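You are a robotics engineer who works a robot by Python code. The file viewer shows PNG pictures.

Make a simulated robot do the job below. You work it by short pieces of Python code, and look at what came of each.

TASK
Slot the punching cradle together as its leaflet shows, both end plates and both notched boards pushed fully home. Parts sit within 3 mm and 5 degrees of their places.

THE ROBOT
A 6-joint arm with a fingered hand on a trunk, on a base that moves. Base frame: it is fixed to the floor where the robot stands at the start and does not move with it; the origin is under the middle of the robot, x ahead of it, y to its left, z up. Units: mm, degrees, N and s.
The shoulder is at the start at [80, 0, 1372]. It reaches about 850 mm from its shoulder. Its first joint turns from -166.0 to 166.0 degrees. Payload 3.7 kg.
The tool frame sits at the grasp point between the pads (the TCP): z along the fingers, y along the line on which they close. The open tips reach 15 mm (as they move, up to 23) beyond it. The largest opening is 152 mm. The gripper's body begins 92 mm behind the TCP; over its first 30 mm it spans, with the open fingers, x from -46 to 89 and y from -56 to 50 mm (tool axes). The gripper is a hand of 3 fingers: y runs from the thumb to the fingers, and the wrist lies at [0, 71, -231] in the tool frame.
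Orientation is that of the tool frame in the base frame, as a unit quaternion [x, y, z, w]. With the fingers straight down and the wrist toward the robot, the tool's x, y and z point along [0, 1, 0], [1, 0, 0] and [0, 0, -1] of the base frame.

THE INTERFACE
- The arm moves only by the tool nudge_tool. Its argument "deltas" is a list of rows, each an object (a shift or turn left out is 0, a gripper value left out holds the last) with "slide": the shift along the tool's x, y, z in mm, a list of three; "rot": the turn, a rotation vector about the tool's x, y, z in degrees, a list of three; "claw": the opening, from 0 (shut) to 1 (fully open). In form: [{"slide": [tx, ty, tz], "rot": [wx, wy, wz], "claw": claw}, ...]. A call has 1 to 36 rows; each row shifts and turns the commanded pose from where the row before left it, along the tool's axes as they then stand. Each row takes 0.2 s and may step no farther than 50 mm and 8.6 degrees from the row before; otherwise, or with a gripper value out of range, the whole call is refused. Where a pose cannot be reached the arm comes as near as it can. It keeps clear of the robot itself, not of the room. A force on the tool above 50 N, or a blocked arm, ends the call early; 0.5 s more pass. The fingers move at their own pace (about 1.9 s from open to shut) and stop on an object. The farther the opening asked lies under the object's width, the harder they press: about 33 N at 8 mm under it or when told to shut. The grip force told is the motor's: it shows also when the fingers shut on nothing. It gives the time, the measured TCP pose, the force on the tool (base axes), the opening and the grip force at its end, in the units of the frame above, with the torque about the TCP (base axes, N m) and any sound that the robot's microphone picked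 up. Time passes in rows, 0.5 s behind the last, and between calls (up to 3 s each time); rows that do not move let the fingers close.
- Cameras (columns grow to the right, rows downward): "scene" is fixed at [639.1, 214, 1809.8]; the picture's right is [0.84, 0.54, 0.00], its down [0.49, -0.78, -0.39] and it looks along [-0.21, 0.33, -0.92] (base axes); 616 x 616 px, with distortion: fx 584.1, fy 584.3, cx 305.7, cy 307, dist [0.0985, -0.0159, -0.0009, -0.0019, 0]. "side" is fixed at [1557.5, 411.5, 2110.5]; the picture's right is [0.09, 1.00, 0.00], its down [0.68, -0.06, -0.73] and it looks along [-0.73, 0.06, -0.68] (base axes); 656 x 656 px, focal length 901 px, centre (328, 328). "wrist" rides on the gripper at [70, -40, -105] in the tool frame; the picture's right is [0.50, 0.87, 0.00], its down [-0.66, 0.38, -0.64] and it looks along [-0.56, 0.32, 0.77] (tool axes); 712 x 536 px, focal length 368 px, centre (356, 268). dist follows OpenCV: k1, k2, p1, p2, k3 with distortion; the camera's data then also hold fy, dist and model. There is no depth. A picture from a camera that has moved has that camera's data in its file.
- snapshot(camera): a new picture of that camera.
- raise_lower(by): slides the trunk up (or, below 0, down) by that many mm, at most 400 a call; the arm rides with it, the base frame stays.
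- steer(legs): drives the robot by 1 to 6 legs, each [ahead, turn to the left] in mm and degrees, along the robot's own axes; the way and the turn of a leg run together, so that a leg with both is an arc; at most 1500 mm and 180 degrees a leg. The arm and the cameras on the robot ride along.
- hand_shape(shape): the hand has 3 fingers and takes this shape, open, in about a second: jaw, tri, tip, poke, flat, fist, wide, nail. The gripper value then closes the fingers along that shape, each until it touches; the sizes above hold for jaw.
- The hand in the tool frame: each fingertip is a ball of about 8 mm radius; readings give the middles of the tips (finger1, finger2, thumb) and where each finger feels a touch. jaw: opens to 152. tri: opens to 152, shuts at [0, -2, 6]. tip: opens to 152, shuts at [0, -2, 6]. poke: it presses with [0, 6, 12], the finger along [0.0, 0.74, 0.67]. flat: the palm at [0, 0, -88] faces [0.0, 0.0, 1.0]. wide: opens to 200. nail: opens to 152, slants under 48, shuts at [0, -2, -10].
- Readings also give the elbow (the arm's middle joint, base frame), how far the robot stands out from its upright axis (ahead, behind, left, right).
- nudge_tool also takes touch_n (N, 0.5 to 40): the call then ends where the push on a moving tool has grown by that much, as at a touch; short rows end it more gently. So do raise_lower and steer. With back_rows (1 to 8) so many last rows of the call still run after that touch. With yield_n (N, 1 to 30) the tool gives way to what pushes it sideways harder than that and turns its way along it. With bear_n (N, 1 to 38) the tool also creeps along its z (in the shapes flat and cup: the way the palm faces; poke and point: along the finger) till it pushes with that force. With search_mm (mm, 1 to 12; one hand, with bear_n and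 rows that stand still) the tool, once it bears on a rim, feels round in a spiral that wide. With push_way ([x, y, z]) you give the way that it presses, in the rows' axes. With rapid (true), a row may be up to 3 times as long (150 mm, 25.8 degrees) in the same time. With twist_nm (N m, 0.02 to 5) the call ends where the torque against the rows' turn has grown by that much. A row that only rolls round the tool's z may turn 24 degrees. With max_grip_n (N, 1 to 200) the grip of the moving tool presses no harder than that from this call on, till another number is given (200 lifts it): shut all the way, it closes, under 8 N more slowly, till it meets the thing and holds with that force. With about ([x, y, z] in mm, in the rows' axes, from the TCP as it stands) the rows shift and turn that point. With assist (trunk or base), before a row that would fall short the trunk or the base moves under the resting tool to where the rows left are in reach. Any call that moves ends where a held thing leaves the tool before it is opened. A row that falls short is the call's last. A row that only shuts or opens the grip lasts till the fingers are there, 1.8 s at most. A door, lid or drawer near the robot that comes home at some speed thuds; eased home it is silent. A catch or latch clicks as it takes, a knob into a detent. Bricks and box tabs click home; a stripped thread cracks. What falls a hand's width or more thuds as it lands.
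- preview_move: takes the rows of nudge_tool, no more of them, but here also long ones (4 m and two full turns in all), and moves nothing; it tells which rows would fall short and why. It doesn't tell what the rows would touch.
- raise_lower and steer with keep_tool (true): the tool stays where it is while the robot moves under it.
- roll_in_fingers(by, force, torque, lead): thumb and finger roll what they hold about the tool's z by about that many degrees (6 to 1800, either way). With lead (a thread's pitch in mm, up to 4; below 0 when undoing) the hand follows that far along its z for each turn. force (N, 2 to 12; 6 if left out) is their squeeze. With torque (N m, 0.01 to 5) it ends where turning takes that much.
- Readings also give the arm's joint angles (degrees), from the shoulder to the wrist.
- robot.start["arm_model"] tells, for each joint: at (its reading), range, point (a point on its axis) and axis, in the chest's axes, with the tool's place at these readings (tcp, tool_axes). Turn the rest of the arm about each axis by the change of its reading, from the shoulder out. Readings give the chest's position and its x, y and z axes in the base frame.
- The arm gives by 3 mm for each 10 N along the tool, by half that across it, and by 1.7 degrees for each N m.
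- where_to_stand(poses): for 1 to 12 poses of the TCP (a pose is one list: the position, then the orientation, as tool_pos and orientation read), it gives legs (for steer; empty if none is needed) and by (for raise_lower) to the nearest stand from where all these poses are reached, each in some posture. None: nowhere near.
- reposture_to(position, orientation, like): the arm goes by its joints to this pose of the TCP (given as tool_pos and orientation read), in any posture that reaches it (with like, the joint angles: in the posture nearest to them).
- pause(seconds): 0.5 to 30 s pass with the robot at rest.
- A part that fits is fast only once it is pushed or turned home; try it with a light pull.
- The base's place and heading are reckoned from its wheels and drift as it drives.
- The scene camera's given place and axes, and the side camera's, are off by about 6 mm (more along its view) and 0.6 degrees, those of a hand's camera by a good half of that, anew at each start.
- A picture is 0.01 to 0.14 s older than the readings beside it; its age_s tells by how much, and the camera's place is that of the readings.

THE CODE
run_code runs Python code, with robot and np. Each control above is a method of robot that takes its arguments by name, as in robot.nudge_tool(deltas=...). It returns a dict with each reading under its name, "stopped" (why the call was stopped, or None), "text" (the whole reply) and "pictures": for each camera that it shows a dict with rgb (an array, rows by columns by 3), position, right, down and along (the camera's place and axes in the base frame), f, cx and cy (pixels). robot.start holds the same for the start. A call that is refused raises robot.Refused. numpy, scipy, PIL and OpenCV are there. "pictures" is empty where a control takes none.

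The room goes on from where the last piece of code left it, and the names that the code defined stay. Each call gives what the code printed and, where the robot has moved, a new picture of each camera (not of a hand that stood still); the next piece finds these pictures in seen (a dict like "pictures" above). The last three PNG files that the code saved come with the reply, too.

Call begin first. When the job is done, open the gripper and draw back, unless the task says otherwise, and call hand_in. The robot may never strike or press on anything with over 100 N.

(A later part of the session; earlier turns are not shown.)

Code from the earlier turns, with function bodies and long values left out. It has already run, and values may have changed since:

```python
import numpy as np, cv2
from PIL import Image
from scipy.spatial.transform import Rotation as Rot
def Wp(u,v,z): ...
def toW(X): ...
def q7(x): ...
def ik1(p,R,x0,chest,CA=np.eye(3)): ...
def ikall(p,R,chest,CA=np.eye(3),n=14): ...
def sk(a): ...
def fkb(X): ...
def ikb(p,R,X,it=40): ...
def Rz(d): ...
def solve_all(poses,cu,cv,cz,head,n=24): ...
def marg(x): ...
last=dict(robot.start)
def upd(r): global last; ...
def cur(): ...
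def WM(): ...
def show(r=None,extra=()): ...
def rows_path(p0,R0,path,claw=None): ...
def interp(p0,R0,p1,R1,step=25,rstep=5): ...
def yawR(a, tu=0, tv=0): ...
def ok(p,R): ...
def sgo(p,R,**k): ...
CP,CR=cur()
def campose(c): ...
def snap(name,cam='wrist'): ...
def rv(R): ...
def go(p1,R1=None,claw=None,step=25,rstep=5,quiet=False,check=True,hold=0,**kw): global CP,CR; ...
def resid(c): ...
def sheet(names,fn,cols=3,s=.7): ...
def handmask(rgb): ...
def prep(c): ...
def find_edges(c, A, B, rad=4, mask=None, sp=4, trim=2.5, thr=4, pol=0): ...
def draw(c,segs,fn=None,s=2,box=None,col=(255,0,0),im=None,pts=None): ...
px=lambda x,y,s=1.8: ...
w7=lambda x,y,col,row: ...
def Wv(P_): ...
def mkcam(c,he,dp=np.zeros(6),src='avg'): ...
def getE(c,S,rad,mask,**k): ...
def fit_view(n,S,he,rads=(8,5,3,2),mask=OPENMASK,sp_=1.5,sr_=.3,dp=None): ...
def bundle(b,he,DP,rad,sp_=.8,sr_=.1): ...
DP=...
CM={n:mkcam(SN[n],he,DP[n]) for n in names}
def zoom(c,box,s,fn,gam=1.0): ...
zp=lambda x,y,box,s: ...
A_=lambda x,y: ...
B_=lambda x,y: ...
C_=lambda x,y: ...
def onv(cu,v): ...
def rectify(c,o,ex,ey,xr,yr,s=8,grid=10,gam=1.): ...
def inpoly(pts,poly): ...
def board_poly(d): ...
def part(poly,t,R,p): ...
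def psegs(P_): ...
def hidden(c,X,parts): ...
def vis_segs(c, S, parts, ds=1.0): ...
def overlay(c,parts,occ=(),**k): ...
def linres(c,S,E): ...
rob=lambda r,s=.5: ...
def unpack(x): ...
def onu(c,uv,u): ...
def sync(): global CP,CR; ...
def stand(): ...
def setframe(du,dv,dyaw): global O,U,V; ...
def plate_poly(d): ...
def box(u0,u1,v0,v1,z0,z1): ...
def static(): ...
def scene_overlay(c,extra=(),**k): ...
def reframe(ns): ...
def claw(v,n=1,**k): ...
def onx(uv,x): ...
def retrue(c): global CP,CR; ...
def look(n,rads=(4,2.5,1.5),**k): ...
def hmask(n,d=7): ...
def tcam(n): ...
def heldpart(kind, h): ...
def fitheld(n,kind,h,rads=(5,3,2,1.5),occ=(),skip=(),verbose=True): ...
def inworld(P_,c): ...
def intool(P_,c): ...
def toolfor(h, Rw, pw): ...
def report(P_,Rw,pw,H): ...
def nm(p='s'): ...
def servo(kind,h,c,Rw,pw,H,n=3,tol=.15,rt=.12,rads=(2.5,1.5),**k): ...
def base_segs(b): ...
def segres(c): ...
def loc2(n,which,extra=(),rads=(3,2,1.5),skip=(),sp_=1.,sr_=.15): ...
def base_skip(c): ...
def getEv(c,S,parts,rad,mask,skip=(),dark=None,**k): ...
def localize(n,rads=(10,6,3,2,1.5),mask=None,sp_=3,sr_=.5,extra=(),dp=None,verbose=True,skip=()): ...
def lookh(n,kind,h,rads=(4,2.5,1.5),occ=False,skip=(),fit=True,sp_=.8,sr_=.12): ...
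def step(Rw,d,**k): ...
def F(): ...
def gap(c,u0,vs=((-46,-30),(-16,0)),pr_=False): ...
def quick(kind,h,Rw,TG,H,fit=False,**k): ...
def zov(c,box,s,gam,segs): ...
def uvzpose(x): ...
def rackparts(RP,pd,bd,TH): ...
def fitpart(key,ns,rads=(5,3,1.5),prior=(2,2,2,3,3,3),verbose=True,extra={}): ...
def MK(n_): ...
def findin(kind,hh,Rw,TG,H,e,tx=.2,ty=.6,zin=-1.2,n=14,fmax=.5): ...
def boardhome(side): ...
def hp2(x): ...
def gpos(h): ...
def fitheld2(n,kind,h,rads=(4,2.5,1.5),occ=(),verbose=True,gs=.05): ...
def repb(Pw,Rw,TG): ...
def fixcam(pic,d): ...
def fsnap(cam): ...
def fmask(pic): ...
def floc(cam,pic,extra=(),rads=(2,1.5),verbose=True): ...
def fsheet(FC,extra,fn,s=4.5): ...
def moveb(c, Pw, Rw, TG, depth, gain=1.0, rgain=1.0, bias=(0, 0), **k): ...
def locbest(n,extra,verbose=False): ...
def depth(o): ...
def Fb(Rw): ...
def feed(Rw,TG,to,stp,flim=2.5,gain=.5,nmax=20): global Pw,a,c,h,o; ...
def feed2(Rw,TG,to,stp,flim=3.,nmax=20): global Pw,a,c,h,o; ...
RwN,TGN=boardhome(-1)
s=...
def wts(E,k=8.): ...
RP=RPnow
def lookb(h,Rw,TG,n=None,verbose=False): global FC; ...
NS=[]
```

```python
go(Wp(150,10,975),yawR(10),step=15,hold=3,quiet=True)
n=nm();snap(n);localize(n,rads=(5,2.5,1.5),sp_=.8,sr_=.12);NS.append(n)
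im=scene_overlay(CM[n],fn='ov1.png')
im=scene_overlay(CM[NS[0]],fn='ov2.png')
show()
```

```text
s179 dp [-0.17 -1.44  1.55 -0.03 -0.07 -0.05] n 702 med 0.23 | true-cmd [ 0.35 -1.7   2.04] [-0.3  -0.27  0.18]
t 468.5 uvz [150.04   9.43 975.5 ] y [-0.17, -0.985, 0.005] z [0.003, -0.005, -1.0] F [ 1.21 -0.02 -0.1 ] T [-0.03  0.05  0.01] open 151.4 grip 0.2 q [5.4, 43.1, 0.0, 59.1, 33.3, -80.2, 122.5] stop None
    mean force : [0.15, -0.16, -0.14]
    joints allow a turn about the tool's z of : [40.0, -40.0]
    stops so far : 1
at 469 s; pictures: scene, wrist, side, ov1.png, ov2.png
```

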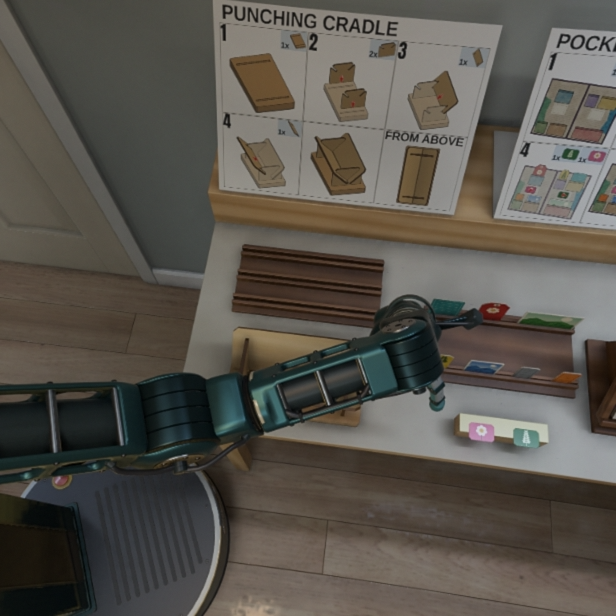

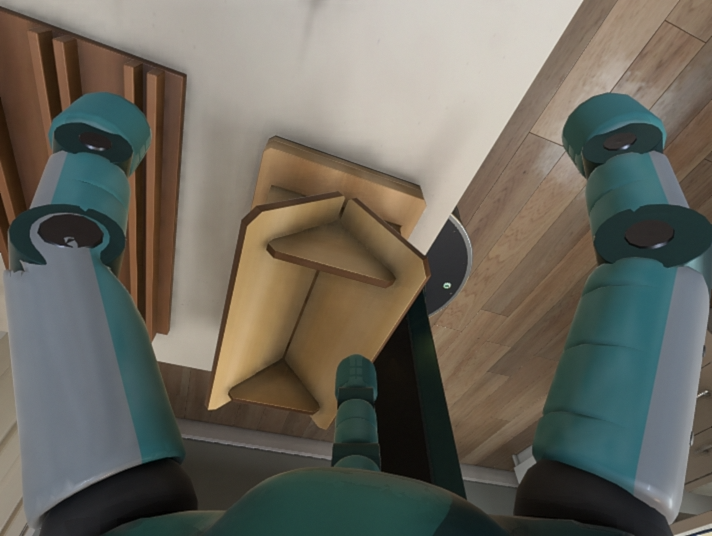

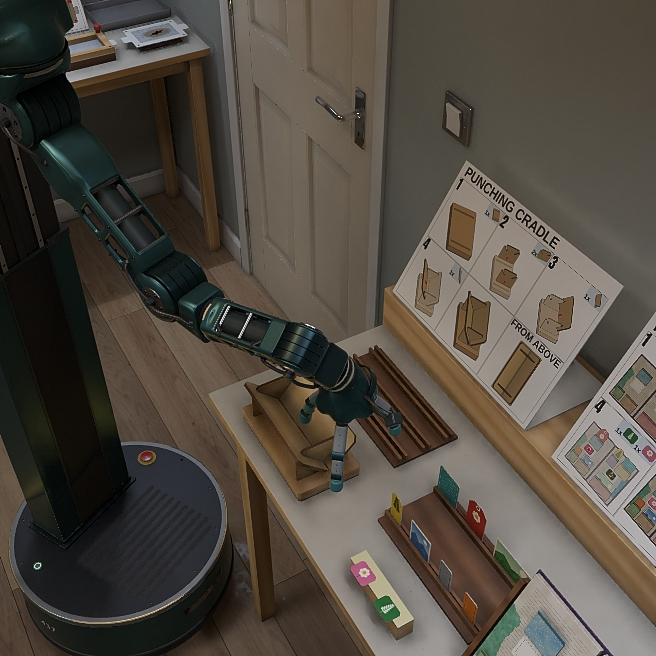

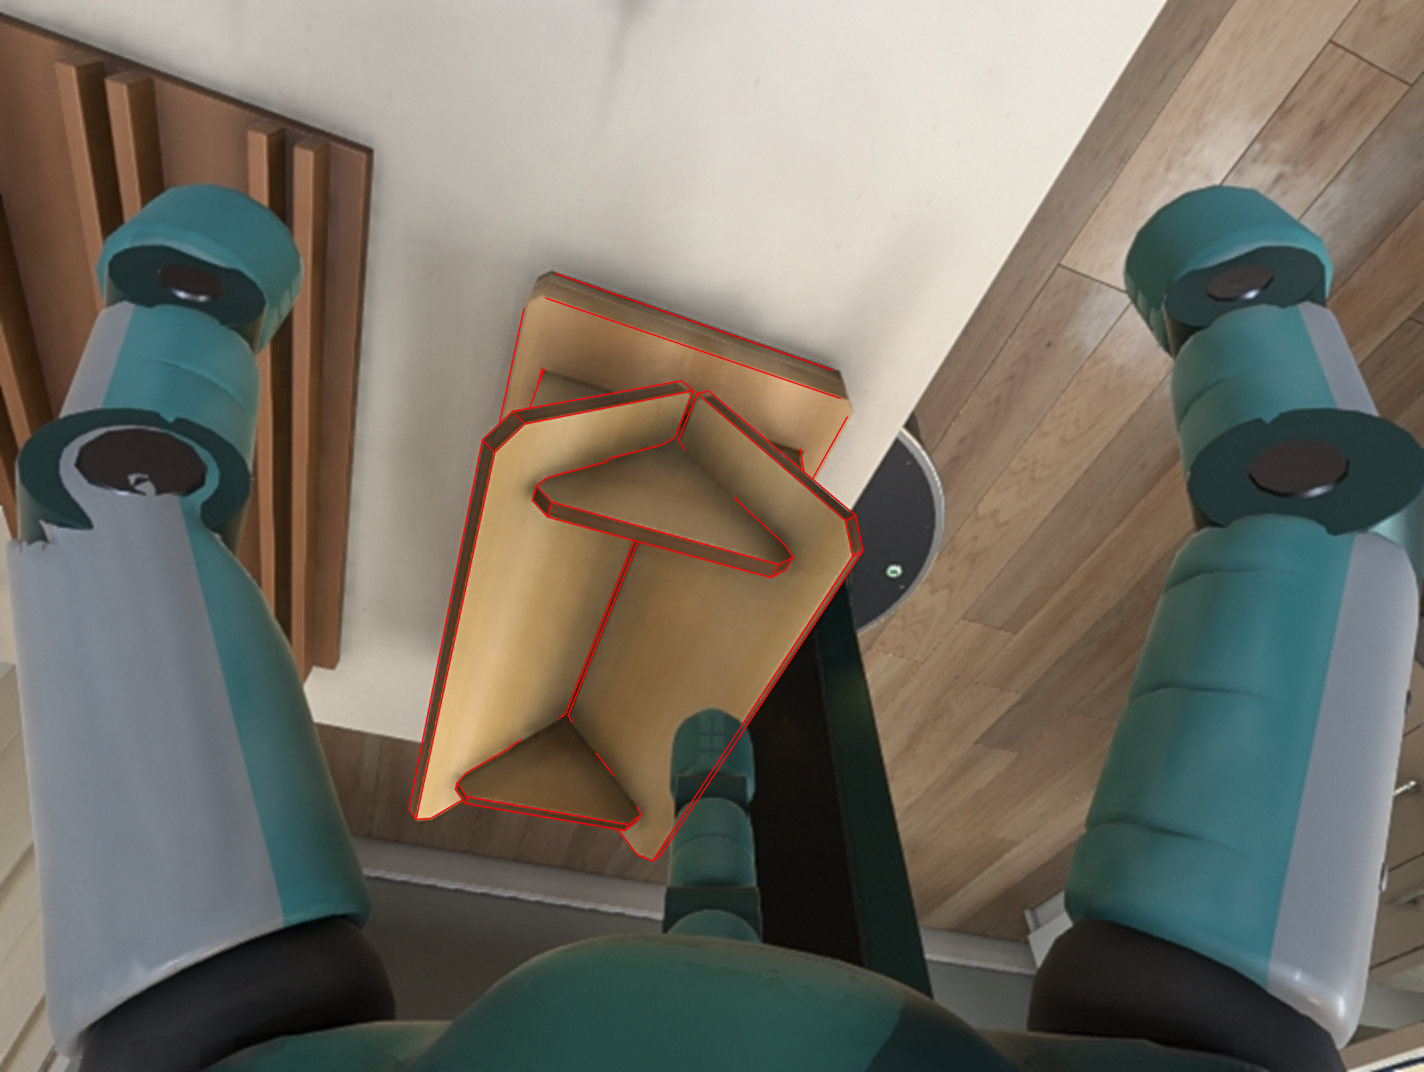

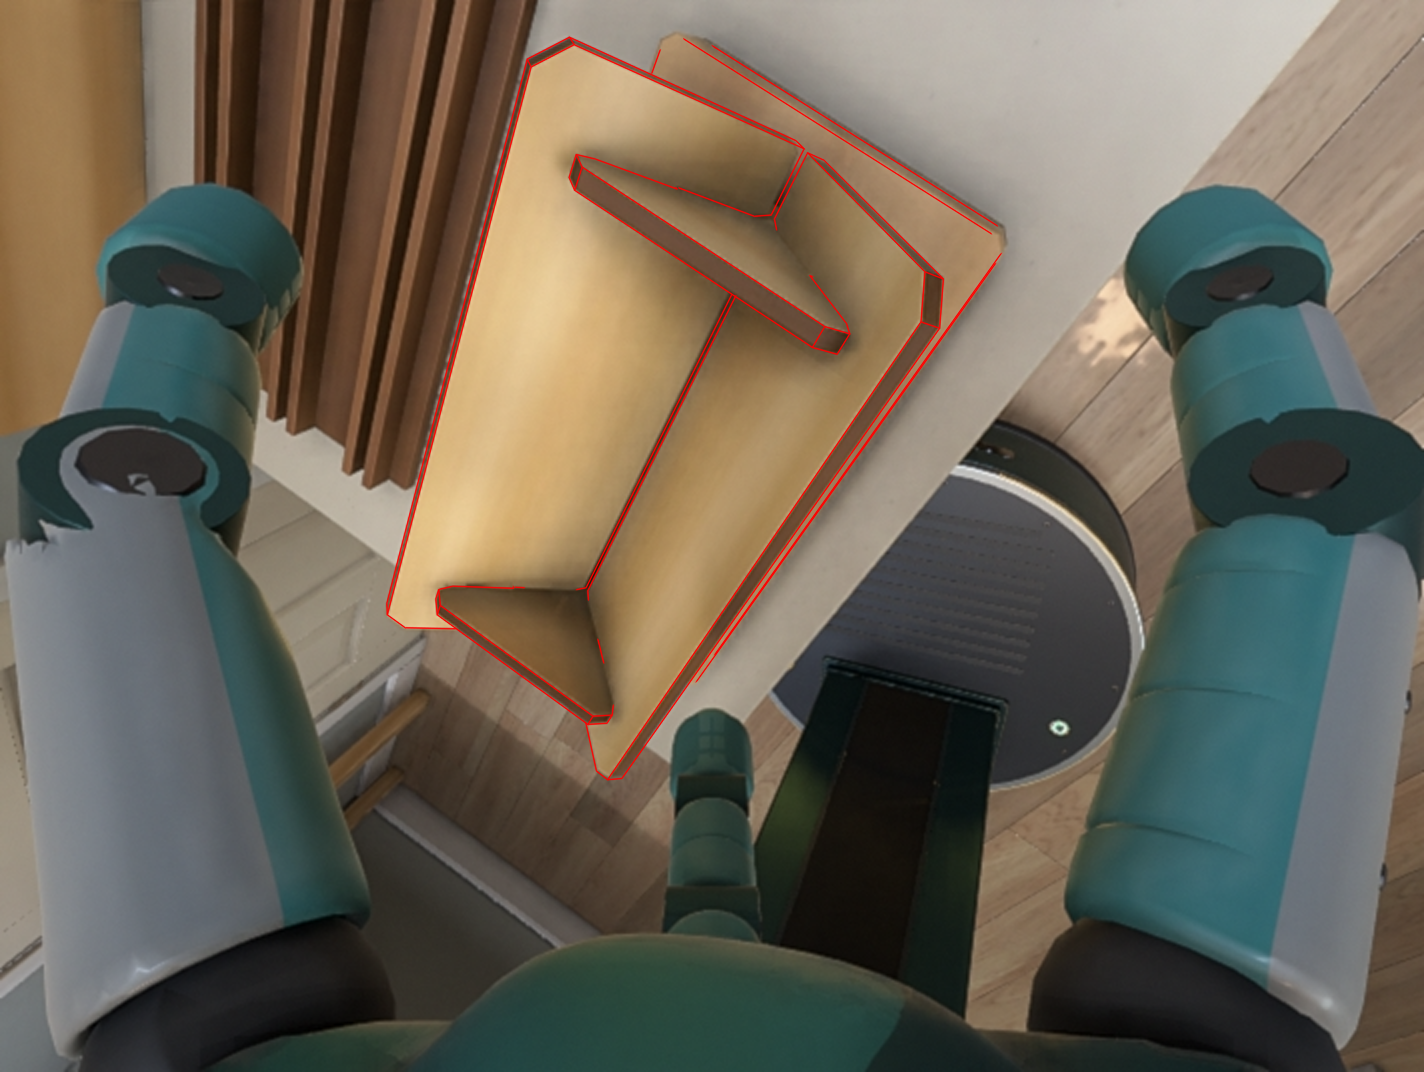

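```python
NL=[]
for p,R in [((-10,20,978),yawR(10)),((-70,20,978),yawR(10)),((-50,-50,978),yawR(10,20))]:
    try:
        go(Wp(*p),R,step=15,hold=3,quiet=True)
    except RuntimeError as e:
        print(p,str(e)[:300]);continue
    n=nm();snap(n);localize(n,rads=(5,2.5,1.5),sp_=.8,sr_=.12);NL.append(n)
for k in ('PL','PR','bF','bN'): fitpart(k,NS+NL,rads=(3,1.5))
for i,n in enumerate(NL[-2:]): scene_overlay(CM[n],fn='ov%d.png'%i)
show()
```

```text
s180 dp [-0.23 -2.54 -0.57  0.35  0.08 -0.05] n 666 med 0.25 | true-cmd [ 0.13 -1.9   1.58] [ 0.04 -0.06  0.16]
s181 dp [-0.43 -2.42 -0.48  0.31 -0.08 -0.05] n 548 med 0.21 | true-cmd [ 0.57 -1.54  0.95] [-0.03 -0.28  0.17]
s182 dp [-2.2   1.46 -3.85 -0.48  0.23 -0.04] n 418 med 0.21 | true-cmd [-2.34  2.   -2.  ] [-0.71 -0.12 -0.12]
PL [-84.77  -0.38 913.84   1.13   0.68 -90.26] sd [0.05 0.05 0.06 0.19 0.11 0.1 ] med 0.26
PR [ 85.67  -0.23 914.35   0.56   0.13 -89.95] sd [0.04 0.05 0.07 0.14 0.1  0.05] med 0.16
bF [  0.71  56.17 915.86 -44.56   0.01   0.05] sd [0.02 0.01 0.03 0.03 0.02 0.01] med 0.21
bN [  0.55 -56.88 916.05  44.96   0.1    0.02] sd [0.02 0.01 0.03 0.03 0.02 0.02] med 0.16
t 474.8 uvz [-50.79 -49.46 979.3 ] y [-0.173, -0.926, -0.335] z [0.005, 0.34, -0.941] F [0.89 0.02 0.  ] T [-0.    0.01  0.  ] open 151.4 grip 0.0 q [15.3, 1.9, 0.0, 118.5, 54.2, -90.1, 129.3] stop None
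    mean force : [0.09, -0.08, 0.13]
    joints allow a turn about the tool's z of : [40.0, -40.0]
    stops so far : 1
at 475 s; pictures: scene, wrist, side, ov0.png, ov1.png
```

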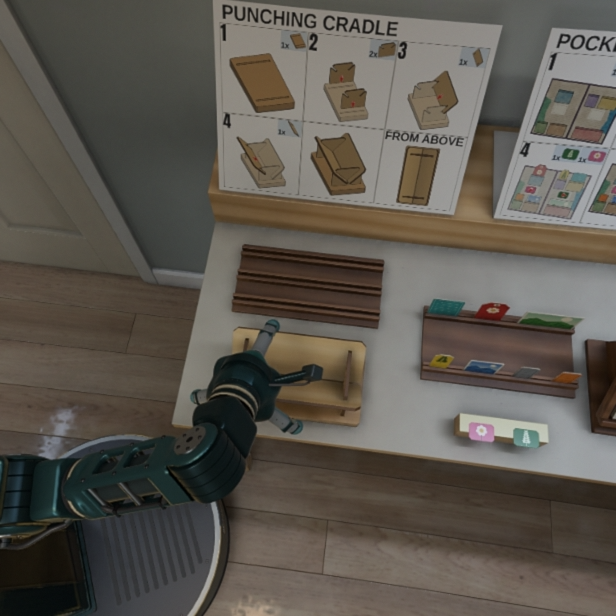

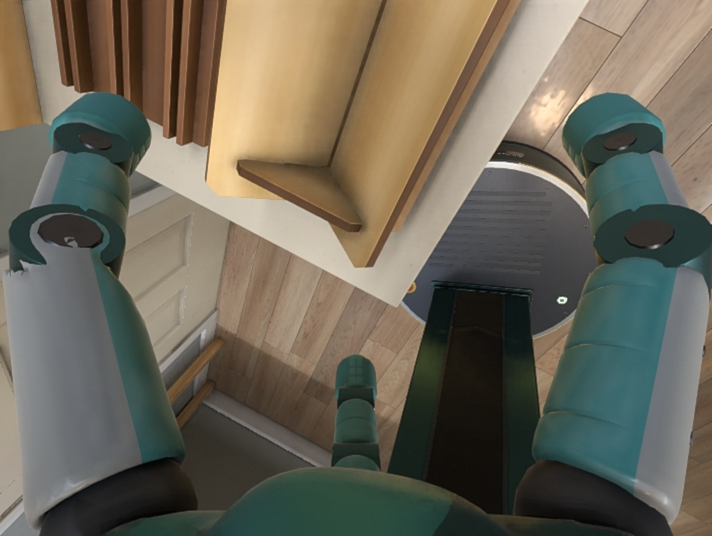

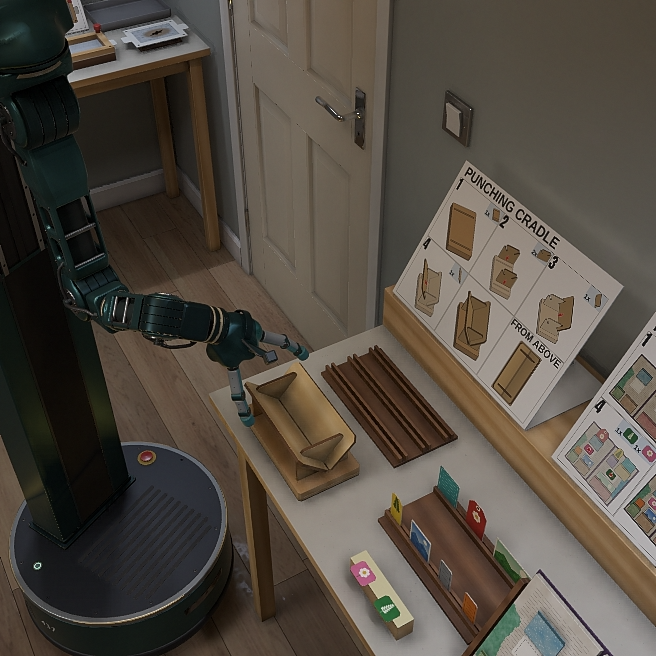

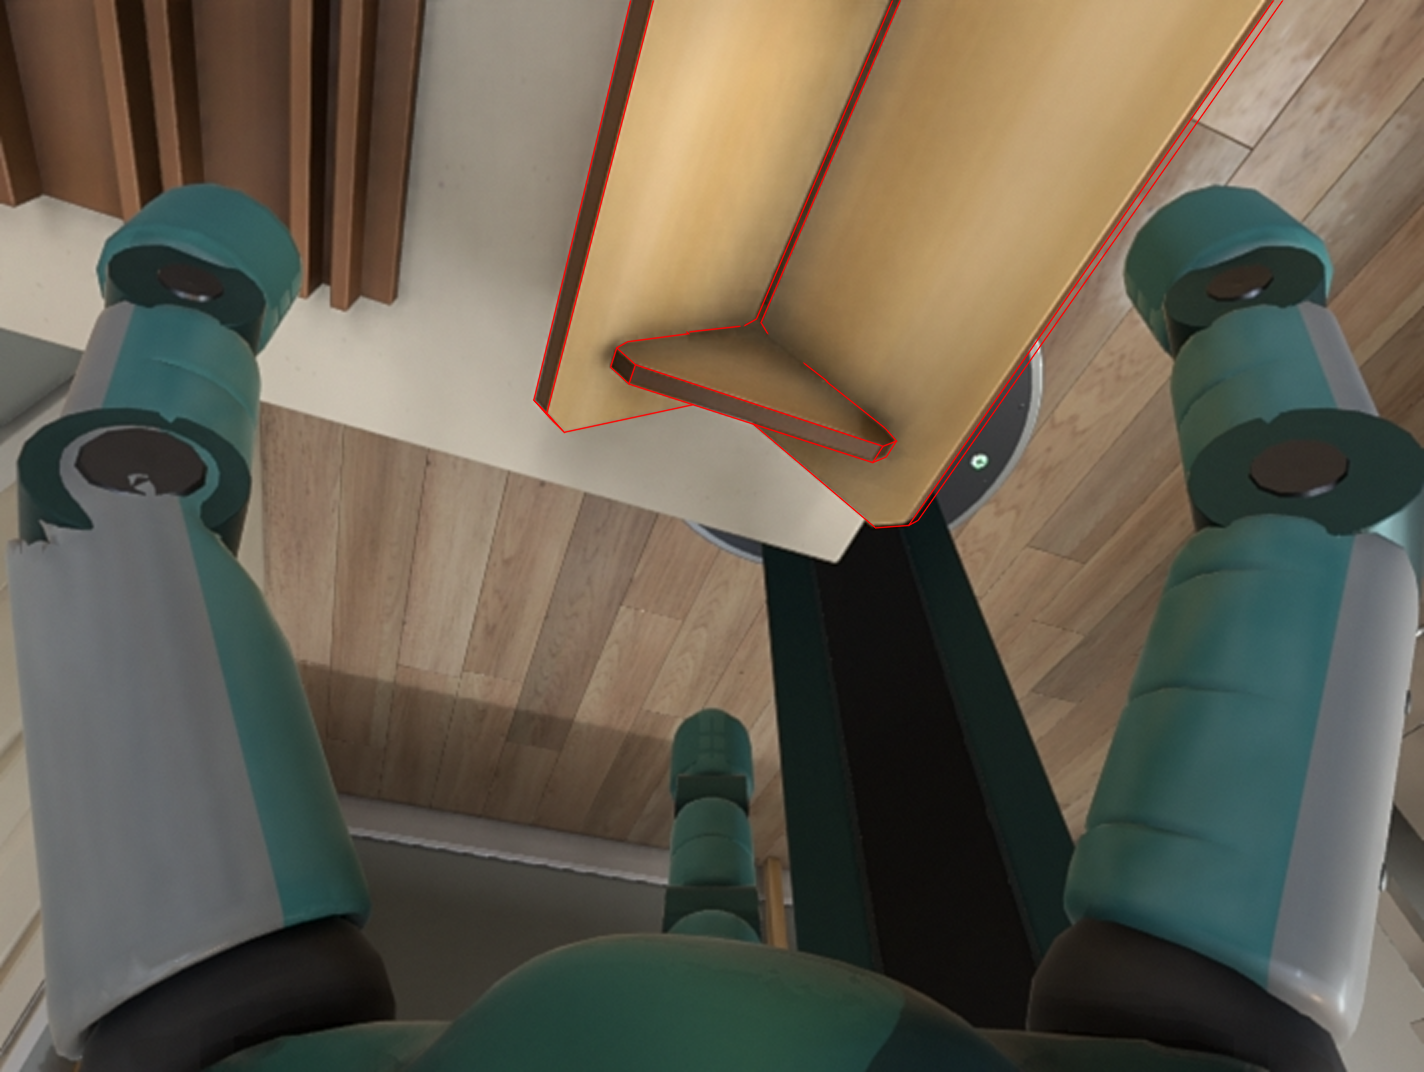

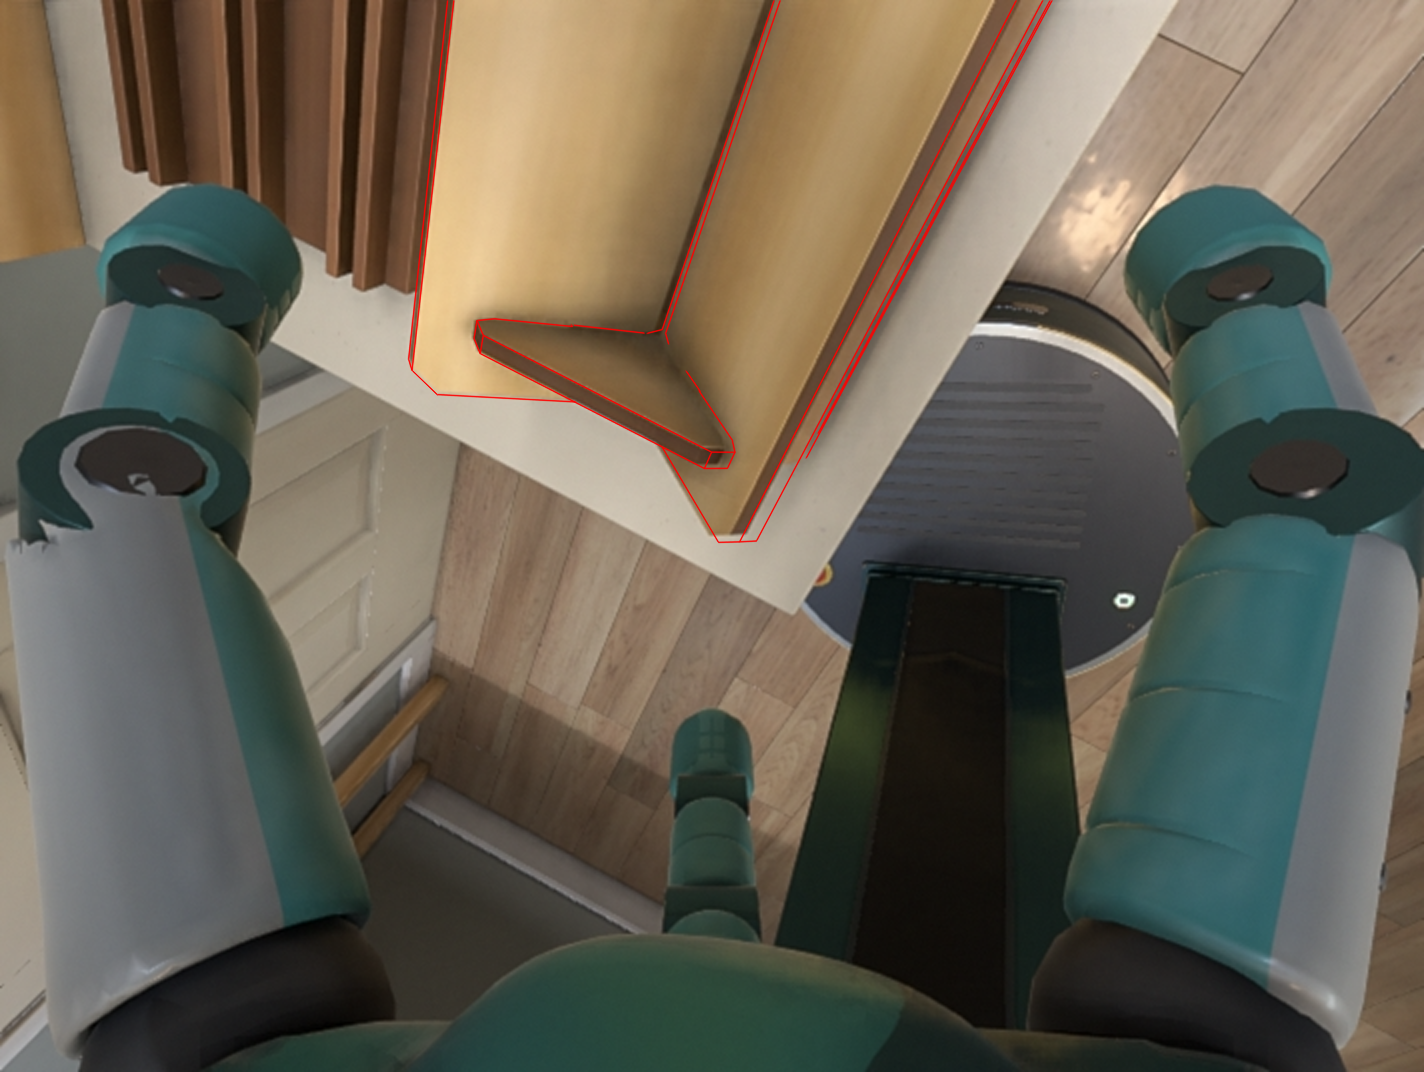

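```python
for n in NL[-2:]:
    localize(n,rads=(6,4,2.5,1.5),sp_=1.5,sr_=.3,dp=DP[NS[0]].copy())
for k in ('PL','PR','bF','bN'): fitpart(k,NS+NL,rads=(4,2.5,1.5))
for i,n in enumerate(NL[-2:]): scene_overlay(CM[n],fn='ov%d.png'%i)
```

```text
s181 dp [ 0.81 -2.35  1.79  0.21 -0.04 -0.11] n 651 med 0.22 | true-cmd [ 1.81 -1.48  3.22] [-0.14 -0.24  0.11]
s182 dp [ 0.55 -2.81  0.23  0.24  0.08 -0.07] n 528 med 0.2 | true-cmd [ 0.41 -2.28  2.09] [ 0.01 -0.27 -0.15]
PL [-84.72  -0.44 913.91   1.06   0.5  -90.1 ] sd [0.05 0.05 0.06 0.2  0.11 0.09] med 0.23
PR [ 85.67  -0.23 914.35   0.56   0.13 -89.95] sd [0.04 0.05 0.07 0.14 0.1  0.05] med 0.16
bF [  0.71  56.17 915.93 -44.53   0.07   0.07] sd [0.02 0.01 0.03 0.02 0.02 0.01] med 0.21
bN [  0.55 -56.88 916.05  44.9    0.08   0.03] sd [0.02 0.01 0.03 0.03 0.02 0.01] med 0.19
at 475 s; pictures: ov0.png, ov1.png
```

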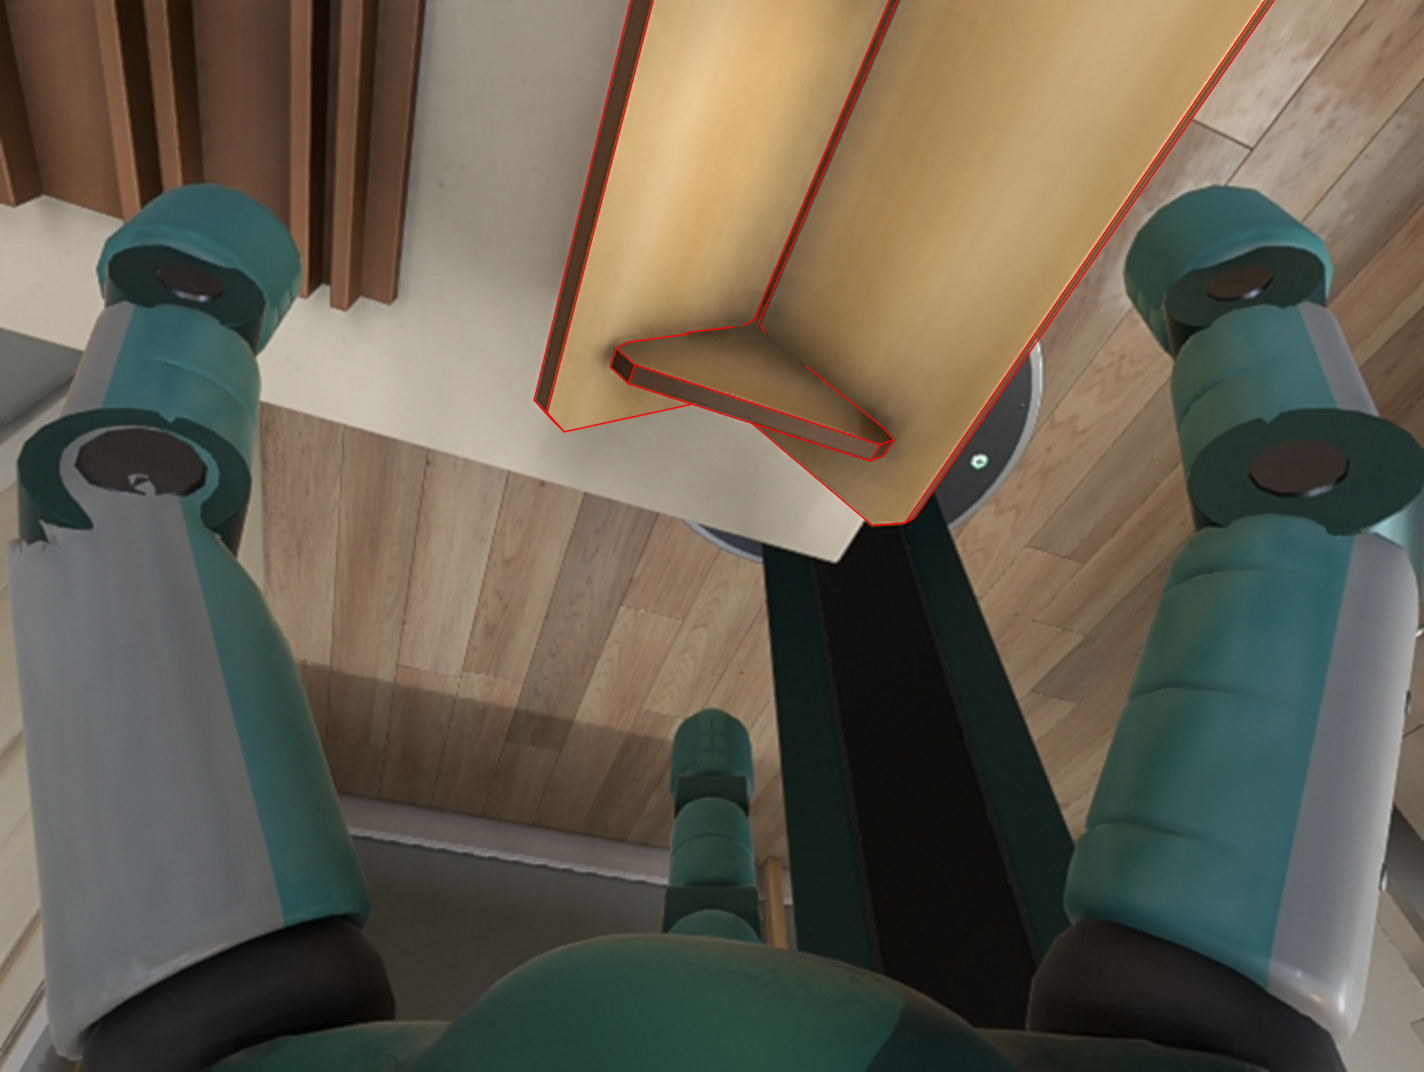

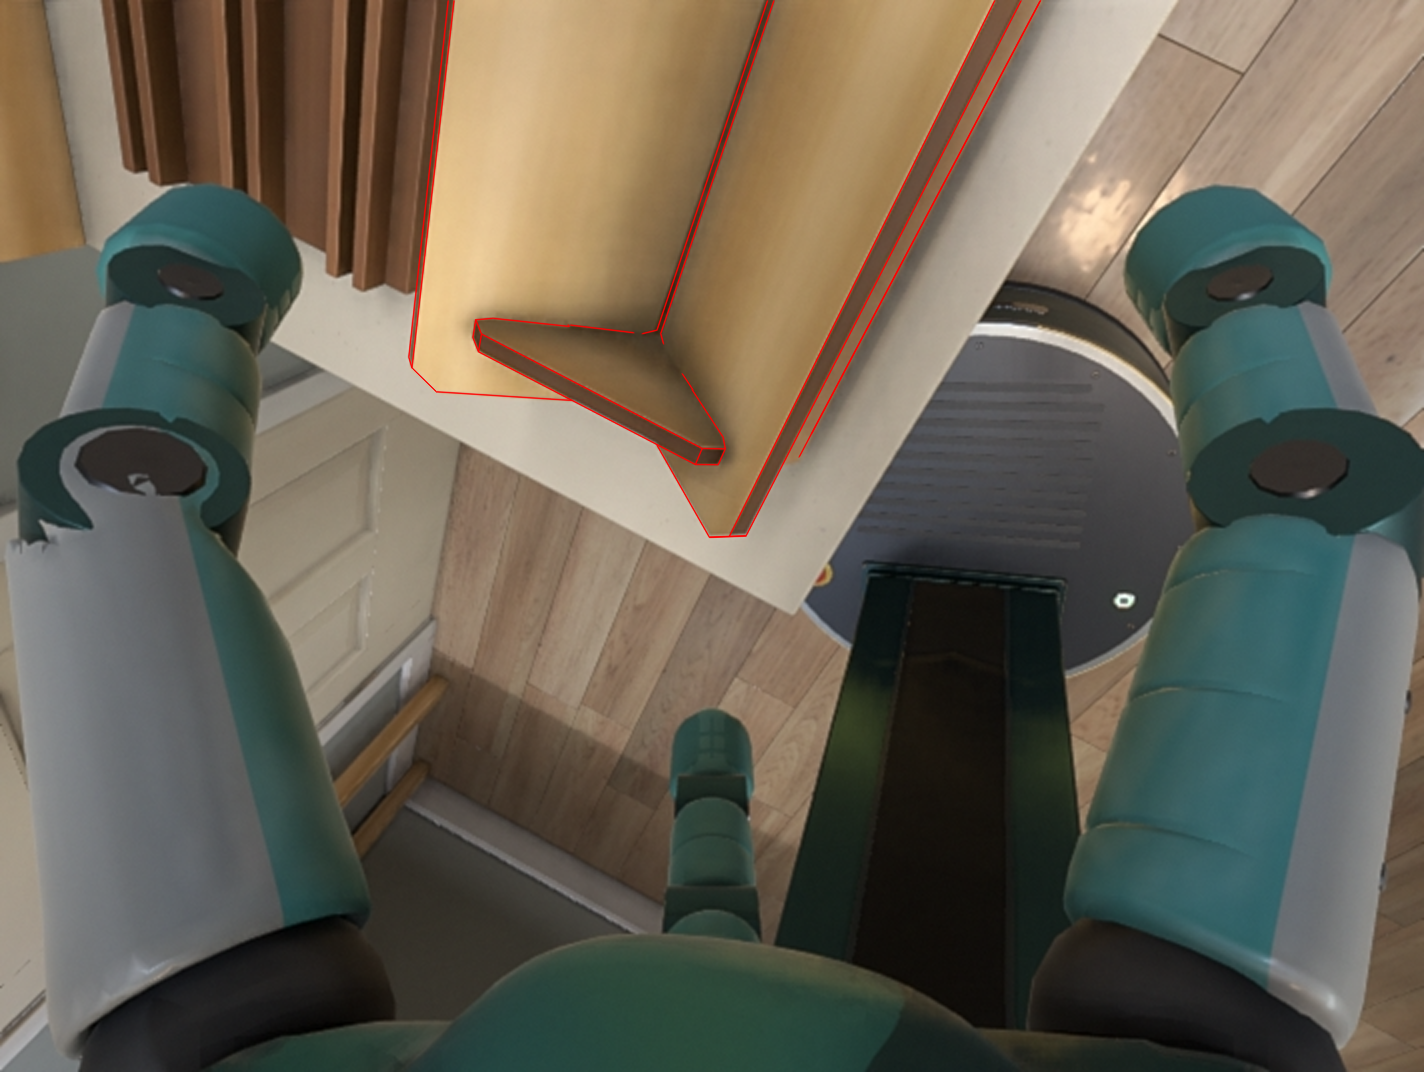

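```python
go(Wp(-10,-70,1040),yawR(0,10),step=15,quiet=True)
go(Wp(40,-230,1080),yawR(-10,5),step=20,hold=2,quiet=True)
r=upd(robot.pause(seconds=3));show()
s=robot.snapshot(camera='scene')['pictures']['scene']['rgb']; s0=robot.start['pictures']['scene']['rgb']
Image.fromarray(np.hstack([s0,s])).save('cmp.png')
Image.fromarray(cv2.resize(s[0:450,170:520],None,fx=3,fy=3,interpolation=cv2.INTER_CUBIC)).save('fin.png')
```

```text
Traceback (most recent call last):
  File "code92", line 2, in <module>
    go(Wp(40,-230,1080),yawR(-10,5),step=20,hold=2,quiet=True)
    ~~^^^^^^^^^^^^^^^^^^^^^^^^^^^^^^^^^^^^^^^^^^^^^^^^^^^^^^^^
  File "code12", line 23, in go
    if 'every row is in reach' not in t: raise RuntimeError(t)
                                         ^^^^^^^^^^^^^^^^^^^^^
RuntimeError: would fall short: row 3, 4, 5, 6, 7, 8, 9 (row 3: joint 5 at its end (1 is at the shoulder); short by 20.0 mm and 1.0 degrees; no clear posture reaches the last pose from here; with assist the robot looks for a place from which the rows are in reach)
fingertips at the last pose, as now bent (base frame): [[703.0, 263.0, 1074.0], [584.0, 178.0, 1072.0], [570.0, 324.0, 1084.0]]
at 476 s; pictures: scene, wrist, side
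```

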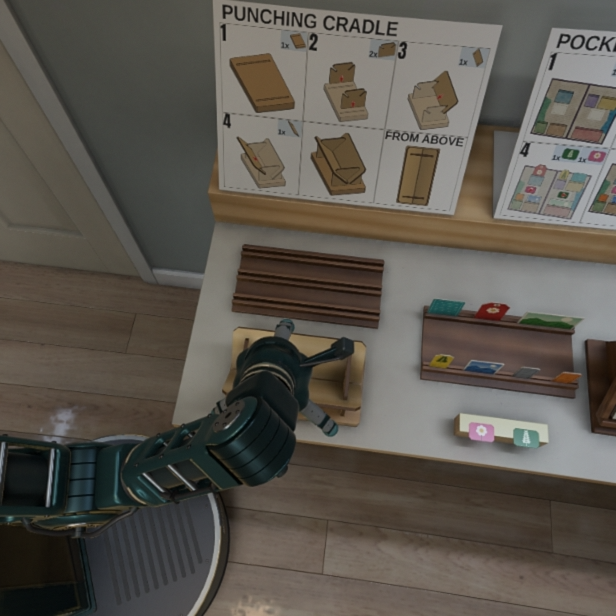

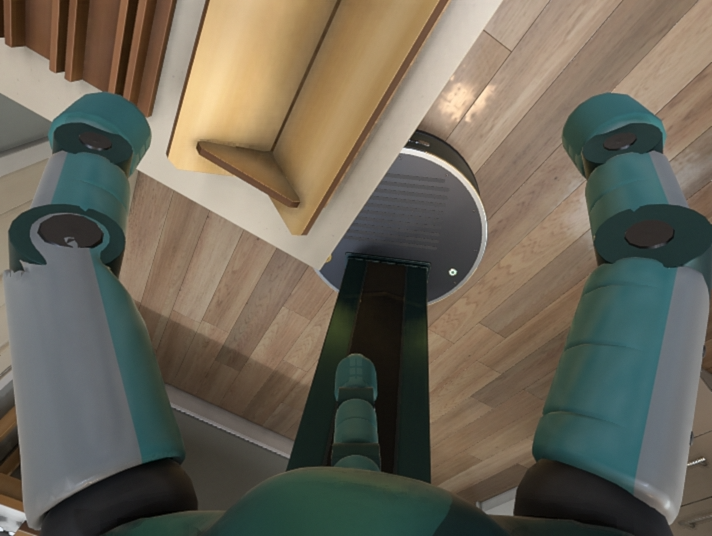

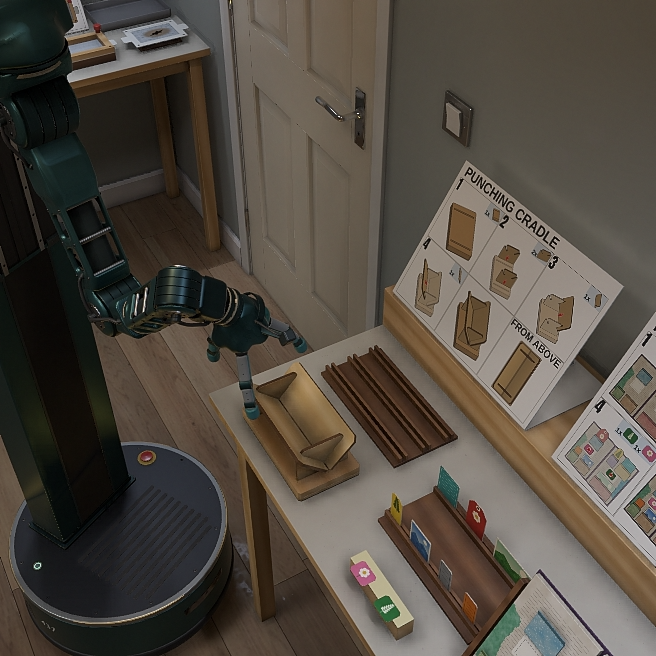

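```python
print(last['trunk travel left (down, up)'],last['robot x, y, heading'],last['chest position'])
x,y,hd=last['robot x, y, heading']
sh=np.array([x+80*np.cos(np.radians(hd)),y+80*np.sin(np.radians(hd)),0])
for _ in range(4):
    Rz=Rot.from_euler('z',-9,degrees=True).as_matrix()
    go(sh+Rz@(CP-sh),Rz@CR,step=20,quiet=True)
up=min(80,last['trunk travel left (down, up)'][1]-5)
if up>10:
    upd(robot.raise_lower(by=up));CP,CR=cur()
r=upd(robot.pause(seconds=3));show()
s=robot.snapshot(camera='scene')['pictures']['scene']['rgb']; s0=robot.start['pictures']['scene']['rgb']
Image.fromarray(np.hstack([s0,s])).save('cmp.png')
Image.fromarray(cv2.resize(s[0:450,170:520],None,fx=3,fy=3,interpolation=cv2.INTER_CUBIC)).save('fin.png')
```

```text
[-773.0, 67.0] [232.0, 0.7, 53.0] [232.5, 3.7, 1410.2]
t 485.9 uvz [  33.5  -303.32 1105.1 ] y [-0.575, -0.799, -0.176] z [0.106, 0.141, -0.984] F [-0.58  0.17  0.1 ] T [ 0.    0.03 -0.05] open 151.4 grip 0.1 q [51.0, 17.4, 0.0, 117.7, 52.8, -109.8, 132.6] stop None
    mean force : [0.01, 0.0, -0.06]
    stops so far : 1
at 486 s; pictures: scene, wrist, side, cmp.png, fin.png
```

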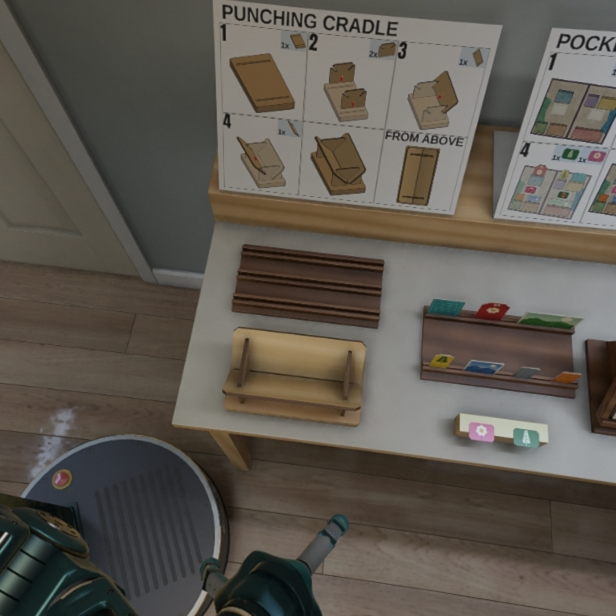

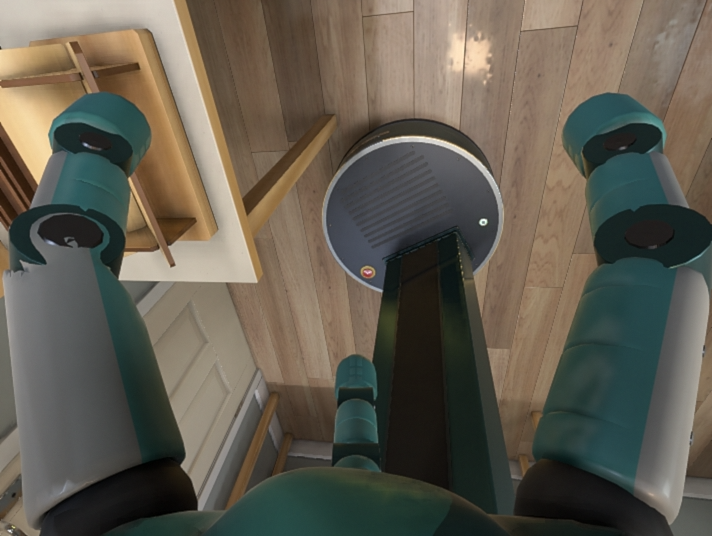

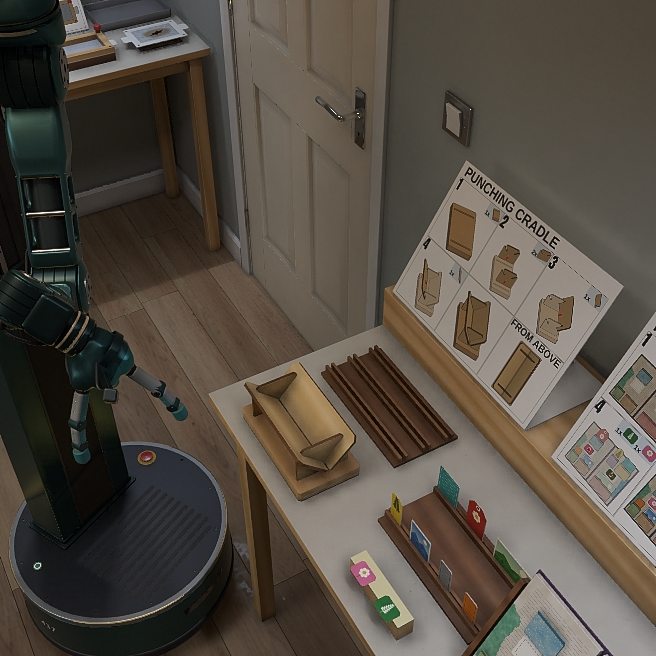

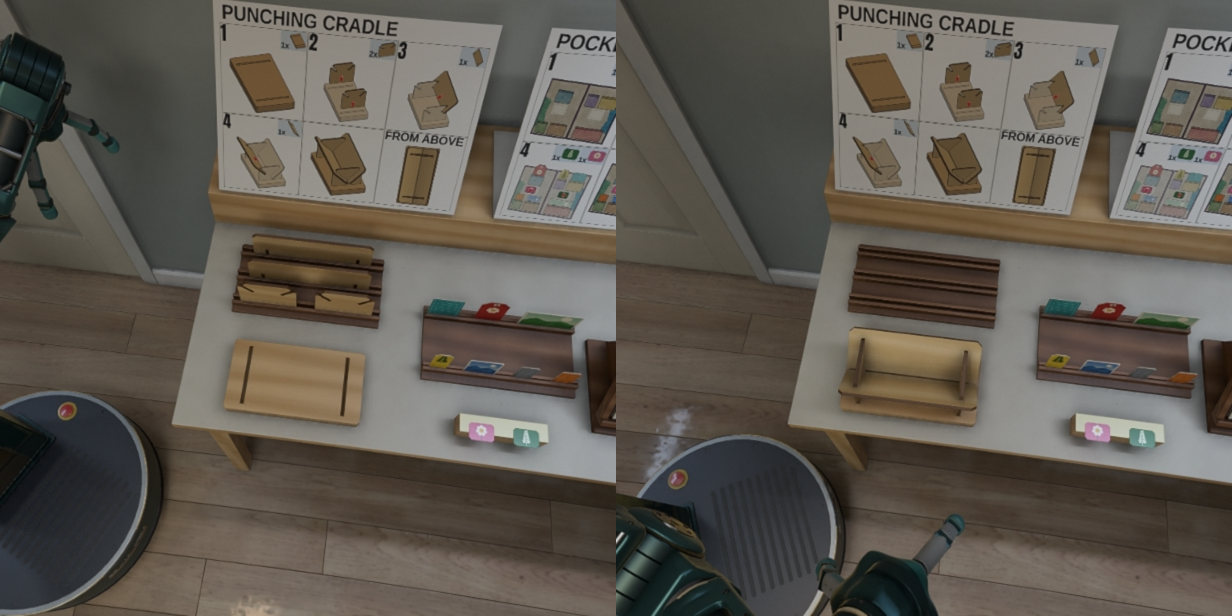

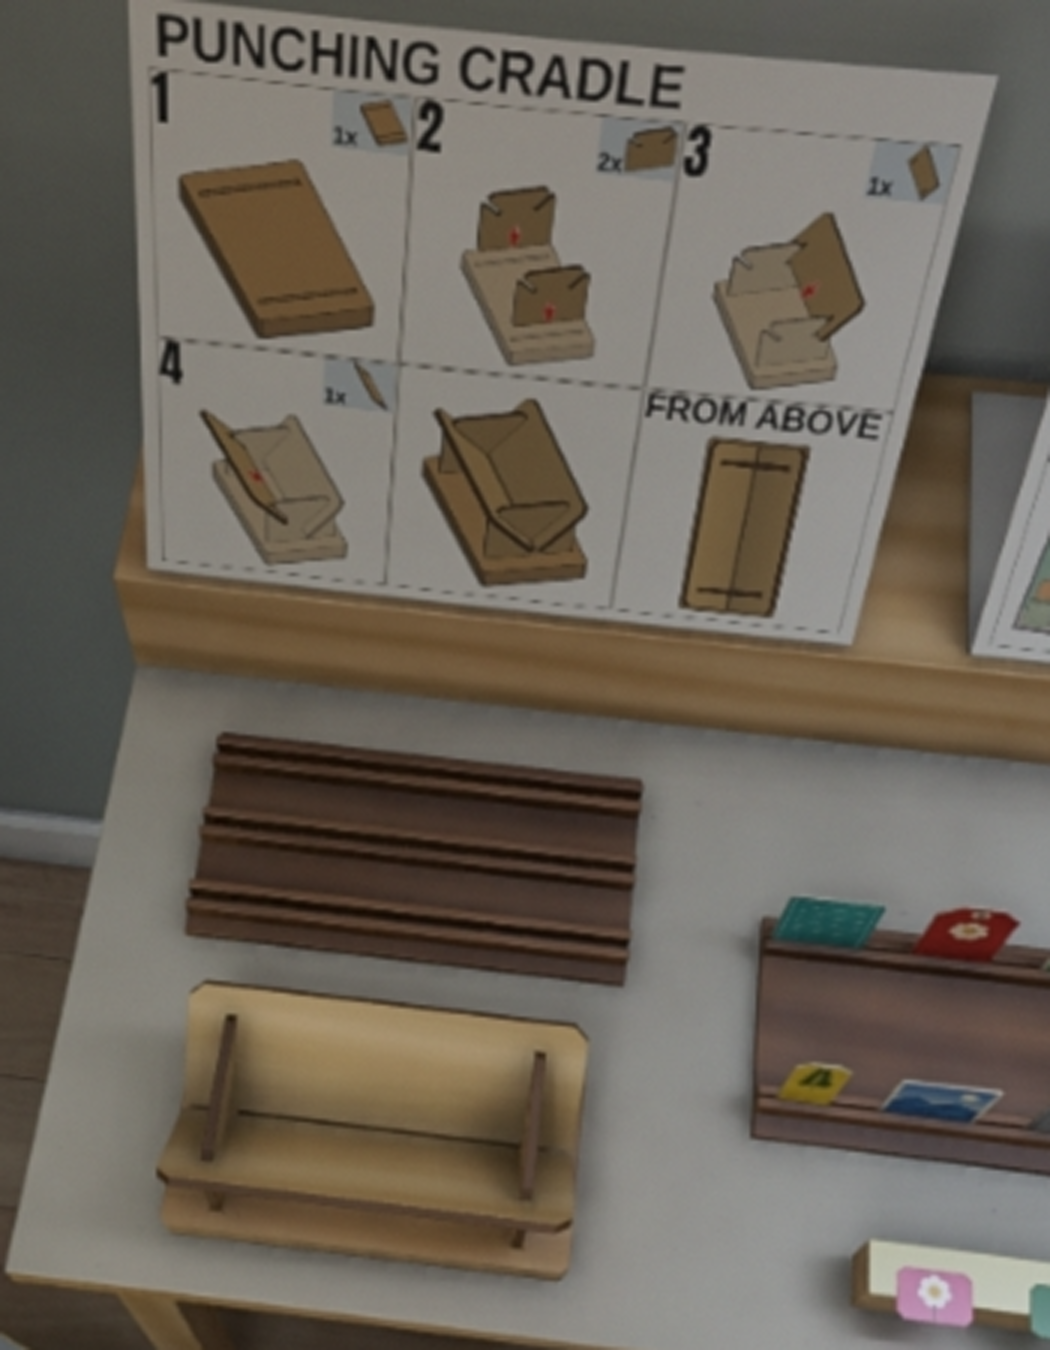

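Request:
hand_in()

```text
Handed in.
```

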